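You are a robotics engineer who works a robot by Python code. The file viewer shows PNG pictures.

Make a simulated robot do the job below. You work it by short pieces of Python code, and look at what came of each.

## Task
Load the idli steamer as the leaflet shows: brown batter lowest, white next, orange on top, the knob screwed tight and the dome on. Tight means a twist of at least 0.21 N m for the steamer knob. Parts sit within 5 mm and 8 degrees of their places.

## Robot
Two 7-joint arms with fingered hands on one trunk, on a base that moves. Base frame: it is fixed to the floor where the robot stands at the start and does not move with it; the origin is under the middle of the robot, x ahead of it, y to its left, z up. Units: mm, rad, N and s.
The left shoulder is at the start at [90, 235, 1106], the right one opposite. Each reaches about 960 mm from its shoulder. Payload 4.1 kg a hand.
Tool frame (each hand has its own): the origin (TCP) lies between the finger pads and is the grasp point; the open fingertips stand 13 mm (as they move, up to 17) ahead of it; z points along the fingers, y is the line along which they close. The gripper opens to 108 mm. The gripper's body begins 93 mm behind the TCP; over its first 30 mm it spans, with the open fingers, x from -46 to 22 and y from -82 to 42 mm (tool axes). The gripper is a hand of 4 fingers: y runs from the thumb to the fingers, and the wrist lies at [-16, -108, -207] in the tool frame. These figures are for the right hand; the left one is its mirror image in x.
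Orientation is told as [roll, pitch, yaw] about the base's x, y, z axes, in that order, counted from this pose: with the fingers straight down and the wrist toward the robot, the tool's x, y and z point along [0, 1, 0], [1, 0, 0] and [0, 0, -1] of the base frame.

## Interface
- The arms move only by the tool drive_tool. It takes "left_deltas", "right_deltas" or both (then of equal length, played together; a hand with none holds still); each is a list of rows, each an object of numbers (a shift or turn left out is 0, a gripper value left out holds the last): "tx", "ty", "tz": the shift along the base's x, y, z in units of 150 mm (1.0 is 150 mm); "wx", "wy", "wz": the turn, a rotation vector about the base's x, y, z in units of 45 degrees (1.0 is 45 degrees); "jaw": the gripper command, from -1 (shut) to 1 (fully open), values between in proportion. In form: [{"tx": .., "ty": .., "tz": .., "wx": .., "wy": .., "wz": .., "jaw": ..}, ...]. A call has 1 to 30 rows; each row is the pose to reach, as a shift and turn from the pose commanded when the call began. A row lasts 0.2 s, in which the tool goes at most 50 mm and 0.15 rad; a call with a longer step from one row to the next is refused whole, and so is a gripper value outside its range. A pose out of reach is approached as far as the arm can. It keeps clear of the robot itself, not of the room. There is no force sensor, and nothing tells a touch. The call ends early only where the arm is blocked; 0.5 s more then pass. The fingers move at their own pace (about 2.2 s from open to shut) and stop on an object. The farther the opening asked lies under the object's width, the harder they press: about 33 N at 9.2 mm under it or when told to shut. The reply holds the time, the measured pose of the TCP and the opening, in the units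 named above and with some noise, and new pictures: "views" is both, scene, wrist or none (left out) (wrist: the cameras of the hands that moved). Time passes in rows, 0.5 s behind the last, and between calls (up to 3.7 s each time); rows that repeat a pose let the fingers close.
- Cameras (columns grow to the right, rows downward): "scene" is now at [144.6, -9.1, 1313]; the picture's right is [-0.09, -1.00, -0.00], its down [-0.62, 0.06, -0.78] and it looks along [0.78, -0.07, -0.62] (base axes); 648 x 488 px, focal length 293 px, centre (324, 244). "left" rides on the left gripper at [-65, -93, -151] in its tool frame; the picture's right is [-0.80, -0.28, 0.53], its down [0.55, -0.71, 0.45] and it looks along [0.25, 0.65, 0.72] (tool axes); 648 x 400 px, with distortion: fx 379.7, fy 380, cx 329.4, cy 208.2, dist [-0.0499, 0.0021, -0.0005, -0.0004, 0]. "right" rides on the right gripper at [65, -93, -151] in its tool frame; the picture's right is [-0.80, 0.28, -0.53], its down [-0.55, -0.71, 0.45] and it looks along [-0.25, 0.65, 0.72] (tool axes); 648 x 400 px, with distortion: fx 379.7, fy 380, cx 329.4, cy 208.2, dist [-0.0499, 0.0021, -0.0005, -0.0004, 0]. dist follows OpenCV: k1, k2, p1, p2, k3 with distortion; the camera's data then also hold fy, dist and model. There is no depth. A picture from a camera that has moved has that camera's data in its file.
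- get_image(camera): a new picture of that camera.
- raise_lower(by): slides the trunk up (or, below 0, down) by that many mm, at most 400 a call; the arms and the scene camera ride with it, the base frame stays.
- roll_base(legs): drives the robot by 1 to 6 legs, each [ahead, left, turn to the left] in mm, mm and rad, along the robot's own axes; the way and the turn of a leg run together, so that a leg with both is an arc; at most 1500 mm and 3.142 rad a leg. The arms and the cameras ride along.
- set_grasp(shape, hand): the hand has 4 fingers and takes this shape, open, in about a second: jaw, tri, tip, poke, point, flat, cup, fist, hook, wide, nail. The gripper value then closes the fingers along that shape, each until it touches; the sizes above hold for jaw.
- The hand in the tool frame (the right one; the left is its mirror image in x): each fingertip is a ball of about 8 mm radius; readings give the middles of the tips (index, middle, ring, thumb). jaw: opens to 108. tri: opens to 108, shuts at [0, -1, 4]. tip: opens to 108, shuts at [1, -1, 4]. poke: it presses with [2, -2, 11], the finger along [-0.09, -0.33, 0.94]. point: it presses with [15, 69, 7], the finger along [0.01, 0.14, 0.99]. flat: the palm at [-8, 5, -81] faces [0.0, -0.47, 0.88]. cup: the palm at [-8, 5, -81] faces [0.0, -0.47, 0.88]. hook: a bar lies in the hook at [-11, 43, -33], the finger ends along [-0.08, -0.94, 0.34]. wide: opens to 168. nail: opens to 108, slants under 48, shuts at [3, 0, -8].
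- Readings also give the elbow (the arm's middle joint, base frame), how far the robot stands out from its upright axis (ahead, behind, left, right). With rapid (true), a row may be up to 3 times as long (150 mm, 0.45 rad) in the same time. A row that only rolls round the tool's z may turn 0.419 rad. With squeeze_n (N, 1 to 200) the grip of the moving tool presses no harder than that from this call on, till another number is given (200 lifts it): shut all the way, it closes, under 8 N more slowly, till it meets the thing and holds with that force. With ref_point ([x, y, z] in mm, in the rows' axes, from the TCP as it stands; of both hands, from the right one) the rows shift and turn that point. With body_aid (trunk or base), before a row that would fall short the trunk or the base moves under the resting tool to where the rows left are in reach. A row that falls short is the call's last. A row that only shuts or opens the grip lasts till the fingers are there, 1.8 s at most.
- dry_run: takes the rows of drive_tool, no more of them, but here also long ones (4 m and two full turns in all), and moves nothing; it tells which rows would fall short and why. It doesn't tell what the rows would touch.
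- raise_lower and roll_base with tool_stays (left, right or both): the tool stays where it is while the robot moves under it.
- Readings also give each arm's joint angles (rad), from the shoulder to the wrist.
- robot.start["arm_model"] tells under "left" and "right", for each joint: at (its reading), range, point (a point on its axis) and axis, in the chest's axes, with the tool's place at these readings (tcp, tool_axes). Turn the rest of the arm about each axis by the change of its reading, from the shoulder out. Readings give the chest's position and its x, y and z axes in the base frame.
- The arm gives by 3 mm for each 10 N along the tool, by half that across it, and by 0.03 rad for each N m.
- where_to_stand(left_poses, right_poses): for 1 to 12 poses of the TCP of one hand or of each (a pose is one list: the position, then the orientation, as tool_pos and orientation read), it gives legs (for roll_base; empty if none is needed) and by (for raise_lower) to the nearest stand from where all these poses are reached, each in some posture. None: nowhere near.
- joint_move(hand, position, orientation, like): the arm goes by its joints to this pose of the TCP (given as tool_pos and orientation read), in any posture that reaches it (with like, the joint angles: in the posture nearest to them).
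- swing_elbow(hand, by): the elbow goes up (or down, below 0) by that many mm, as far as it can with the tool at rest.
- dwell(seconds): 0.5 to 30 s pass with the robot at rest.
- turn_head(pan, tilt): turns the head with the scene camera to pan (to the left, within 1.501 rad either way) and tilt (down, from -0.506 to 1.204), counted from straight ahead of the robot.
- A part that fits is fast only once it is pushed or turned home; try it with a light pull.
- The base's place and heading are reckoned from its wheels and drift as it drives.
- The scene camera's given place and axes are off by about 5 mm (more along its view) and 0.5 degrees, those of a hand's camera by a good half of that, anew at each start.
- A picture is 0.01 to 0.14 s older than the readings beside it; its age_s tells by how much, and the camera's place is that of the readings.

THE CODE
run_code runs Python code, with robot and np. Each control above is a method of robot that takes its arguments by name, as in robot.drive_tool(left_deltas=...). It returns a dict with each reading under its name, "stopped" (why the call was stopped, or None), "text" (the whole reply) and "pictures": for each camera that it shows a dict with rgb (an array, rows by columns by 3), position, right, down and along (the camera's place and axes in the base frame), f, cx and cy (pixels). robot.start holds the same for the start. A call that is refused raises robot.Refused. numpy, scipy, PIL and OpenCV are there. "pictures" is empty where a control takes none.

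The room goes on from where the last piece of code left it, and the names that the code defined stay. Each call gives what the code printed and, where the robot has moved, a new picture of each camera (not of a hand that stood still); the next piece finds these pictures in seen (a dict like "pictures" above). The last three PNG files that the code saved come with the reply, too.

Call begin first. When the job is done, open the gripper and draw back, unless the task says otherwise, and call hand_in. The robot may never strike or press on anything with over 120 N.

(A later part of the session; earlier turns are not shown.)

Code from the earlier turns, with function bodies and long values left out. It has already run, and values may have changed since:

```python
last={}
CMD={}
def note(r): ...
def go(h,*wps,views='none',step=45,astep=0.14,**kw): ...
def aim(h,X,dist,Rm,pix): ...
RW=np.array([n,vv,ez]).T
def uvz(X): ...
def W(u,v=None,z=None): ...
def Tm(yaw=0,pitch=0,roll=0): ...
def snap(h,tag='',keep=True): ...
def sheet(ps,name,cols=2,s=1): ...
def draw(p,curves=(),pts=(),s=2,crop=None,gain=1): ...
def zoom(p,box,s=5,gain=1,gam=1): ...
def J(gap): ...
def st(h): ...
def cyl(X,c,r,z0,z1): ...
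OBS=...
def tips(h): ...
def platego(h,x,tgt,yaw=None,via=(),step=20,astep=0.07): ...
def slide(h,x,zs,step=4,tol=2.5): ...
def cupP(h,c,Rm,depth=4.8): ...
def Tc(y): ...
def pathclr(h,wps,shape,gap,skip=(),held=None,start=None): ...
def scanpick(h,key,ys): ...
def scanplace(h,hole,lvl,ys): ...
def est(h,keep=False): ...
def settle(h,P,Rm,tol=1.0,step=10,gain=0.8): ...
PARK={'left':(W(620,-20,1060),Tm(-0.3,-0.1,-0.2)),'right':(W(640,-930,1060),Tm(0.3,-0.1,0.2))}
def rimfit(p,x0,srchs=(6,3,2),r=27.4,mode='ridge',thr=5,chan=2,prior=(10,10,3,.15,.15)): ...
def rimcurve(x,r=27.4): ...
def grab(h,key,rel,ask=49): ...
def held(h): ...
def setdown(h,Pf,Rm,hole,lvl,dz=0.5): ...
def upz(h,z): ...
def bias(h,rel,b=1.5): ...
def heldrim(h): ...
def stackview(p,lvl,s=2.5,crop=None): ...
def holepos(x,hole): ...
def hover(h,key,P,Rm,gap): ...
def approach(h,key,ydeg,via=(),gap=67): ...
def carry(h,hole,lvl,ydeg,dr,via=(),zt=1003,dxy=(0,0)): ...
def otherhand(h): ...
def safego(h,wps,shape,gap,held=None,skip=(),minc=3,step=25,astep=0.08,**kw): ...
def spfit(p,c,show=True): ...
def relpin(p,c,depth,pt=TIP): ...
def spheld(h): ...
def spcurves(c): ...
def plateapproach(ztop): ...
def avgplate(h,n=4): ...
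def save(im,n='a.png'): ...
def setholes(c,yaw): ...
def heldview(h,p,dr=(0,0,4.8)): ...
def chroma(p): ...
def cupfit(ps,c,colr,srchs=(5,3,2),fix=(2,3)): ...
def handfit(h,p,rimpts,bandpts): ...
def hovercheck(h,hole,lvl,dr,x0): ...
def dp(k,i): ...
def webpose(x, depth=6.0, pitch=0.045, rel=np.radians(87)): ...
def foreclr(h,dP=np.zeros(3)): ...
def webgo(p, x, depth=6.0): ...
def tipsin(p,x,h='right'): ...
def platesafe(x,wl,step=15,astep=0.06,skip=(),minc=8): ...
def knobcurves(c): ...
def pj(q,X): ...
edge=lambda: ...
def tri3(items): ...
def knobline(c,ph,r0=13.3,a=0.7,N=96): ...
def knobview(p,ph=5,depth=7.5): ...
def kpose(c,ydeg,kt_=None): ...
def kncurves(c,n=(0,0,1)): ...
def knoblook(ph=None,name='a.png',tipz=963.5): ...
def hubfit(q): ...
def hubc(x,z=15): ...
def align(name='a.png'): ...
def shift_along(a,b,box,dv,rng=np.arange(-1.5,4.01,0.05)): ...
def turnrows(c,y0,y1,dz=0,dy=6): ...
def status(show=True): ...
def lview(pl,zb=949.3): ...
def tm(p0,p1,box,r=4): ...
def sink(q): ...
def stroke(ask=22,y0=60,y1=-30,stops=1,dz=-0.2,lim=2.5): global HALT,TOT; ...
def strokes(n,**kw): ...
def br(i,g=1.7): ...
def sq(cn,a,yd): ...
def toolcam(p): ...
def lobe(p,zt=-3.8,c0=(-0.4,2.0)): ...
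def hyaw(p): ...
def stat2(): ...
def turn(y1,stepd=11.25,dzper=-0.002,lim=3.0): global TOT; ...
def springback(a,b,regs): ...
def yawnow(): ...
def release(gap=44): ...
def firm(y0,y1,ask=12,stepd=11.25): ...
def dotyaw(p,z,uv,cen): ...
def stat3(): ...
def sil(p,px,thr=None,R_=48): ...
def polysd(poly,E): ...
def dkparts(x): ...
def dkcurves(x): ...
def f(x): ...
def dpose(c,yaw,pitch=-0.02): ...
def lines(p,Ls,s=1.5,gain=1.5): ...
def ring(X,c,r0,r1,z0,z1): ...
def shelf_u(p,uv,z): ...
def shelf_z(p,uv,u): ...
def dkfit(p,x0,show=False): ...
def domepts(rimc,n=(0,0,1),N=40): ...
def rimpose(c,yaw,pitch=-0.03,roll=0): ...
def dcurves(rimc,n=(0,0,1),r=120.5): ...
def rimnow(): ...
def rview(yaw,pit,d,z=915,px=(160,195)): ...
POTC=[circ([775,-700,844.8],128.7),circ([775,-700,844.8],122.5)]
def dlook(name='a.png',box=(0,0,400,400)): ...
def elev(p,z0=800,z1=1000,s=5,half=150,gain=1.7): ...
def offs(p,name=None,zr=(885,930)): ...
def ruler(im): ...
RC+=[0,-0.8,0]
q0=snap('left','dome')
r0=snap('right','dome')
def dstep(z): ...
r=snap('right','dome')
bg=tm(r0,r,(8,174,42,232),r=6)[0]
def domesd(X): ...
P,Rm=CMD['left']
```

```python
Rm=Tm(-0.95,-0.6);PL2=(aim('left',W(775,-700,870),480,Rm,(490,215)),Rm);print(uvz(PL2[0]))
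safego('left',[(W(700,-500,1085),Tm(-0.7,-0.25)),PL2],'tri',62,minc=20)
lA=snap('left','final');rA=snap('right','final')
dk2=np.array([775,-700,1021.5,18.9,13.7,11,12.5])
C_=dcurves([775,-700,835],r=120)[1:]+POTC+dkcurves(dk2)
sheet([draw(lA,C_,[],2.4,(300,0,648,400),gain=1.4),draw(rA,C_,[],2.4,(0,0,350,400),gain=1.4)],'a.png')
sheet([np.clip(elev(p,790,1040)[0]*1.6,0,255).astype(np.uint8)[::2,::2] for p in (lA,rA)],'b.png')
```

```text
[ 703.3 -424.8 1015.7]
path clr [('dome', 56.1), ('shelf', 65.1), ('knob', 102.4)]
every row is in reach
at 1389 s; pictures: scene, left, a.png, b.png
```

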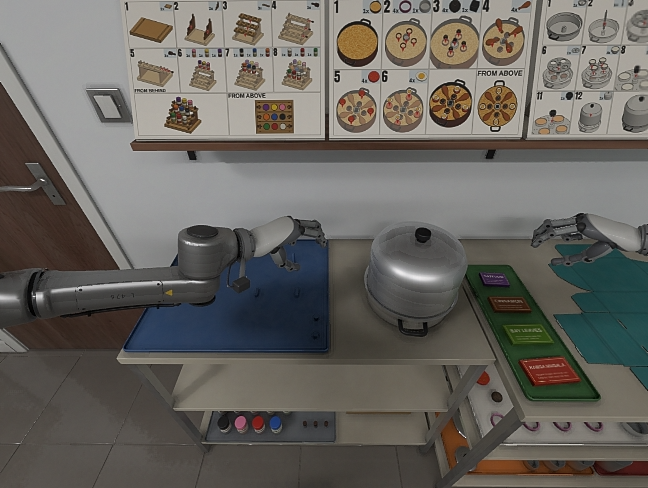

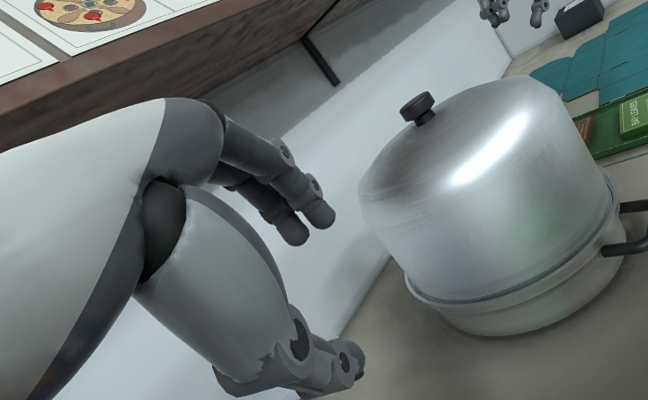

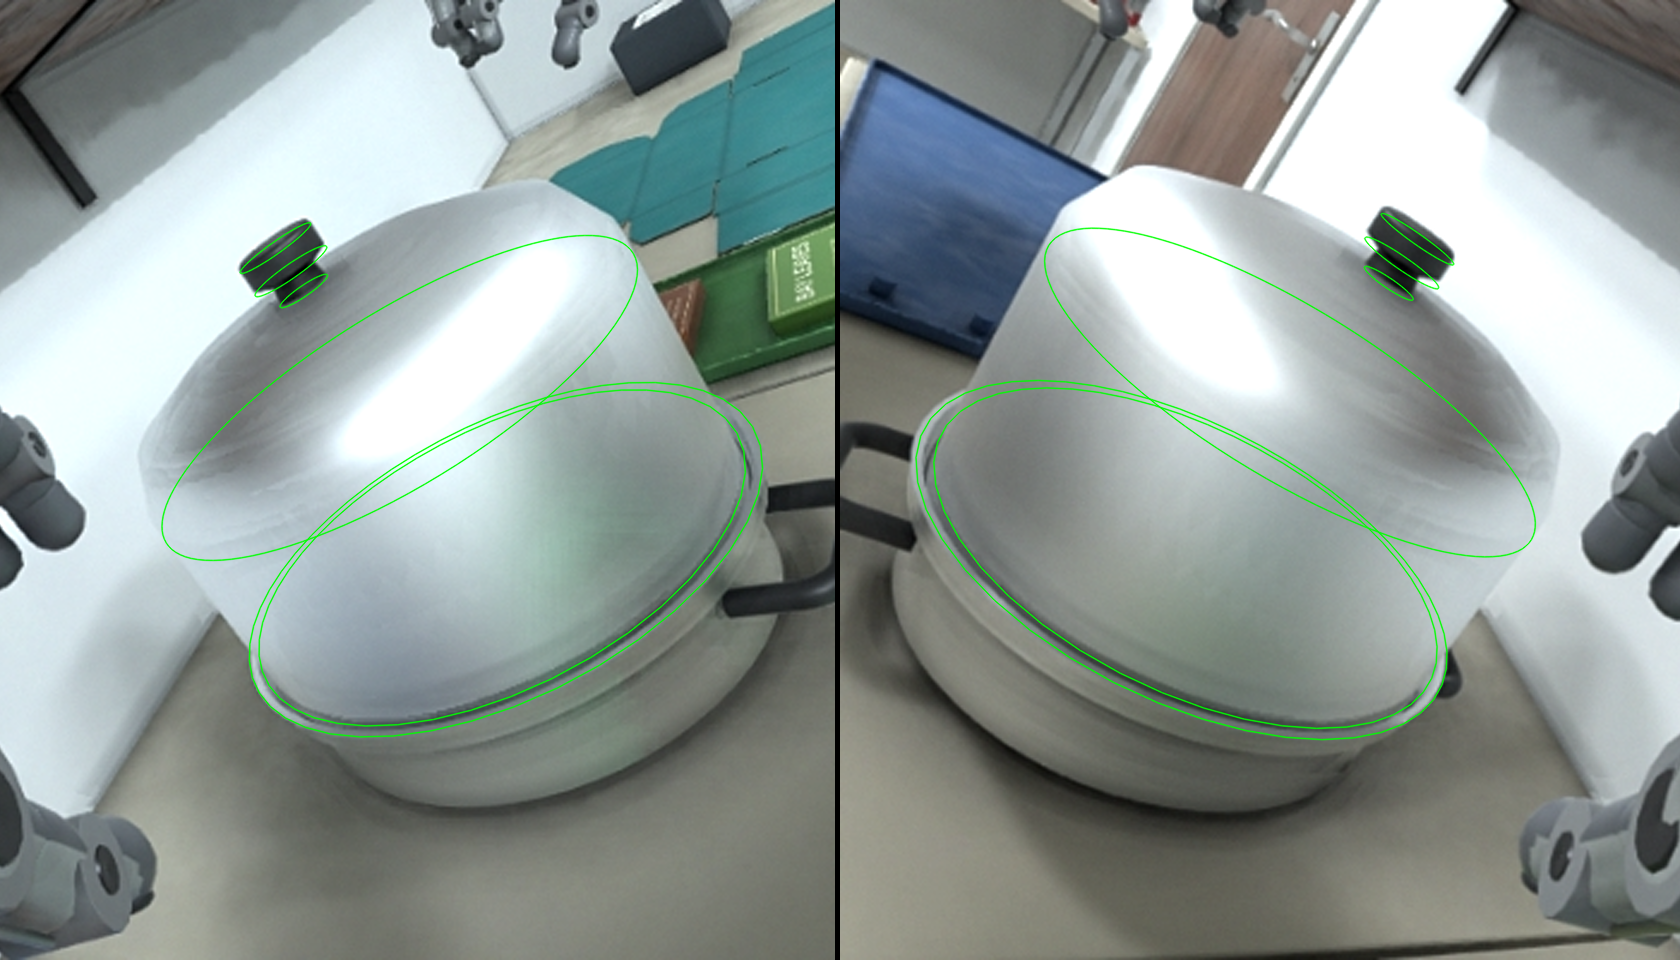

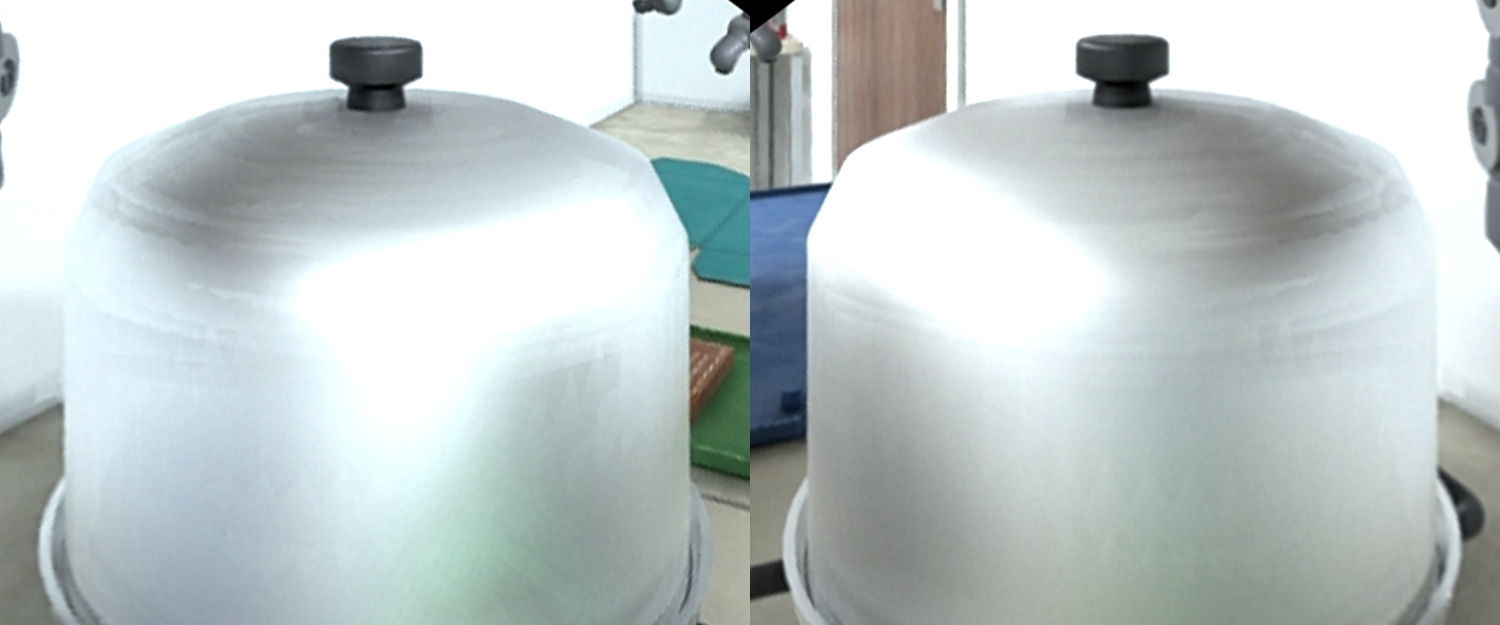

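```python
safego('left',[(W(620,-200,1060),Tm(-0.2,-0.2))],'tri',62,minc=30)
safego('right',[(W(610,-980,1060),PARK['right'][1])],'tri',50,minc=30)
go('left',(None,None,1.0));go('right',(None,None,1.0));note(robot.dwell(seconds=3))
print(last['left_finger_gap'],last['right_finger_gap'])
sF=snap('scene','final');rF=snap('right','final')
sheet([np.clip(p['rgb']*1.4,0,255).astype(np.uint8) for p in (robot.start['pictures']['scene'],sF)],'a.png',s=1.5)
```

```text
path clr [('dome', 129.5), ('shelf', 142.1), ('p3', 182.3)]
every row is in reach
path clr [('dome', 126.6), ('shelf', 142.0), ('p3', 172.8)]
every row is in reach
103.4 105.7
at 1404 s; pictures: scene, right, left, a.png
```

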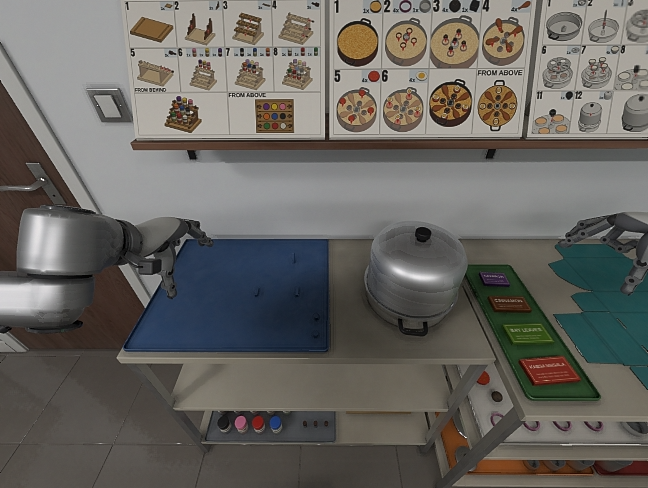

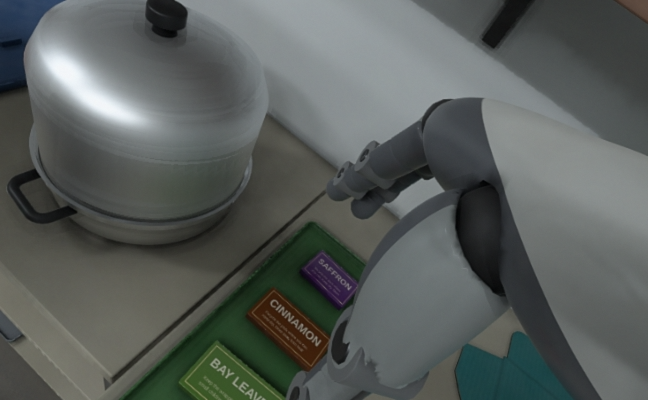

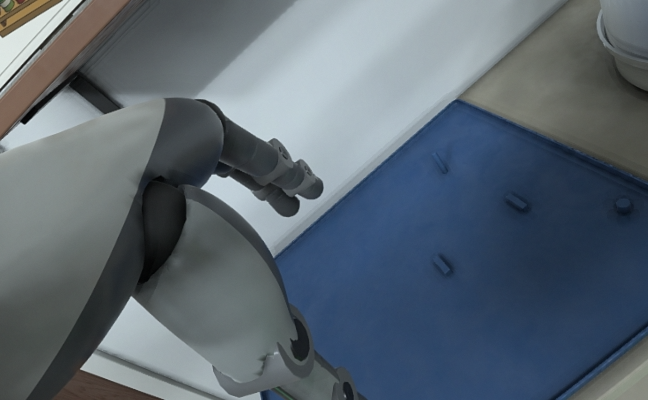

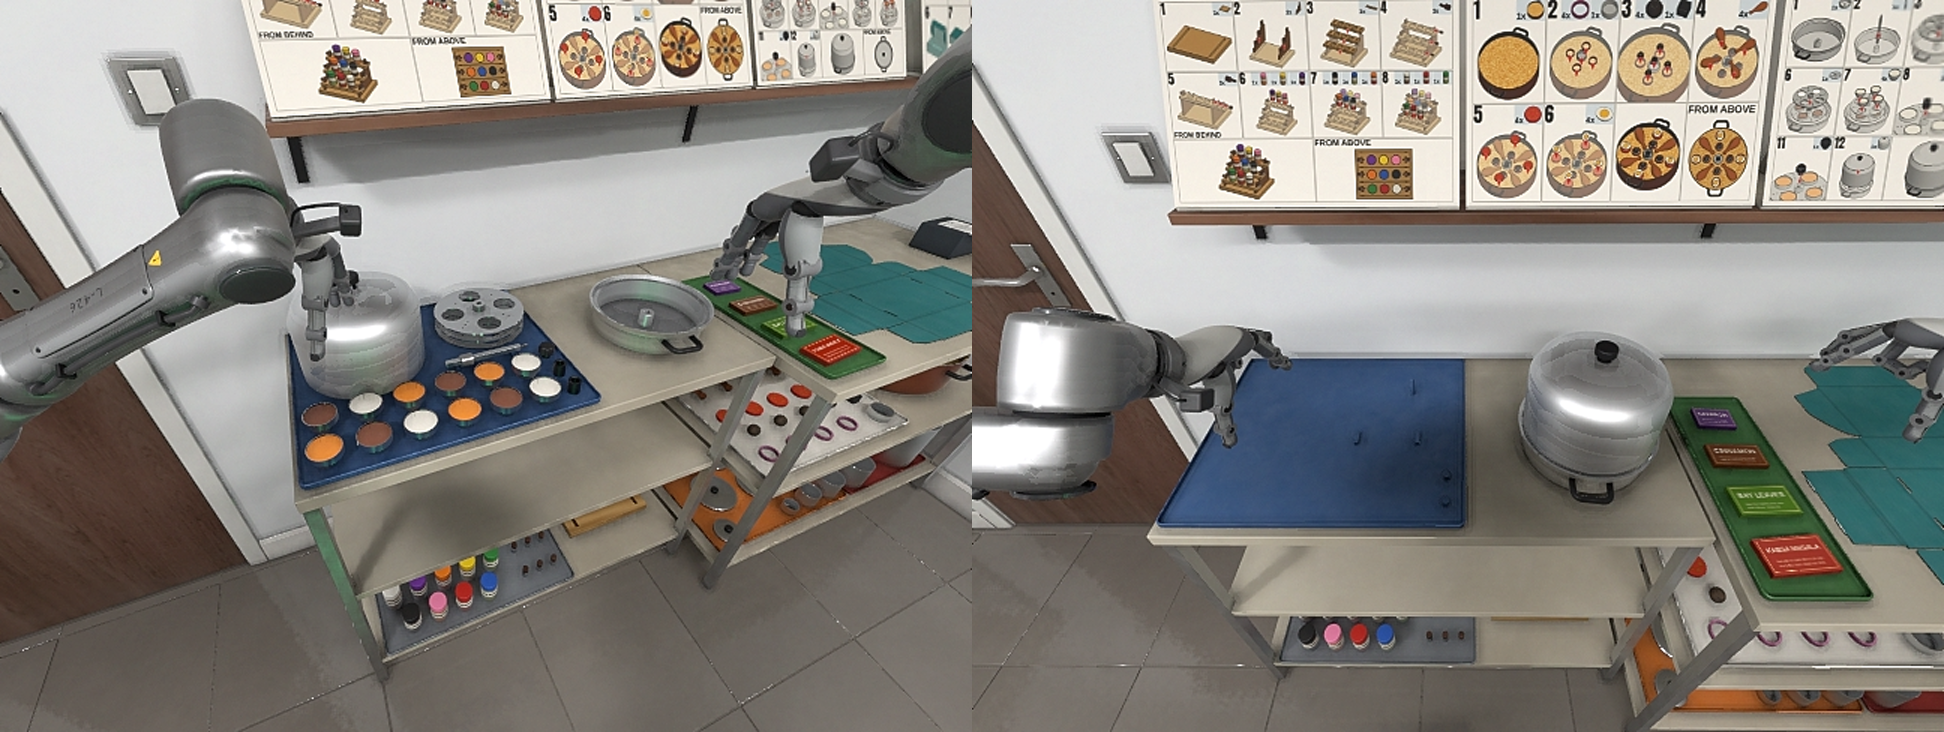

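Request:
hand_in()

```text
Handed in.
```

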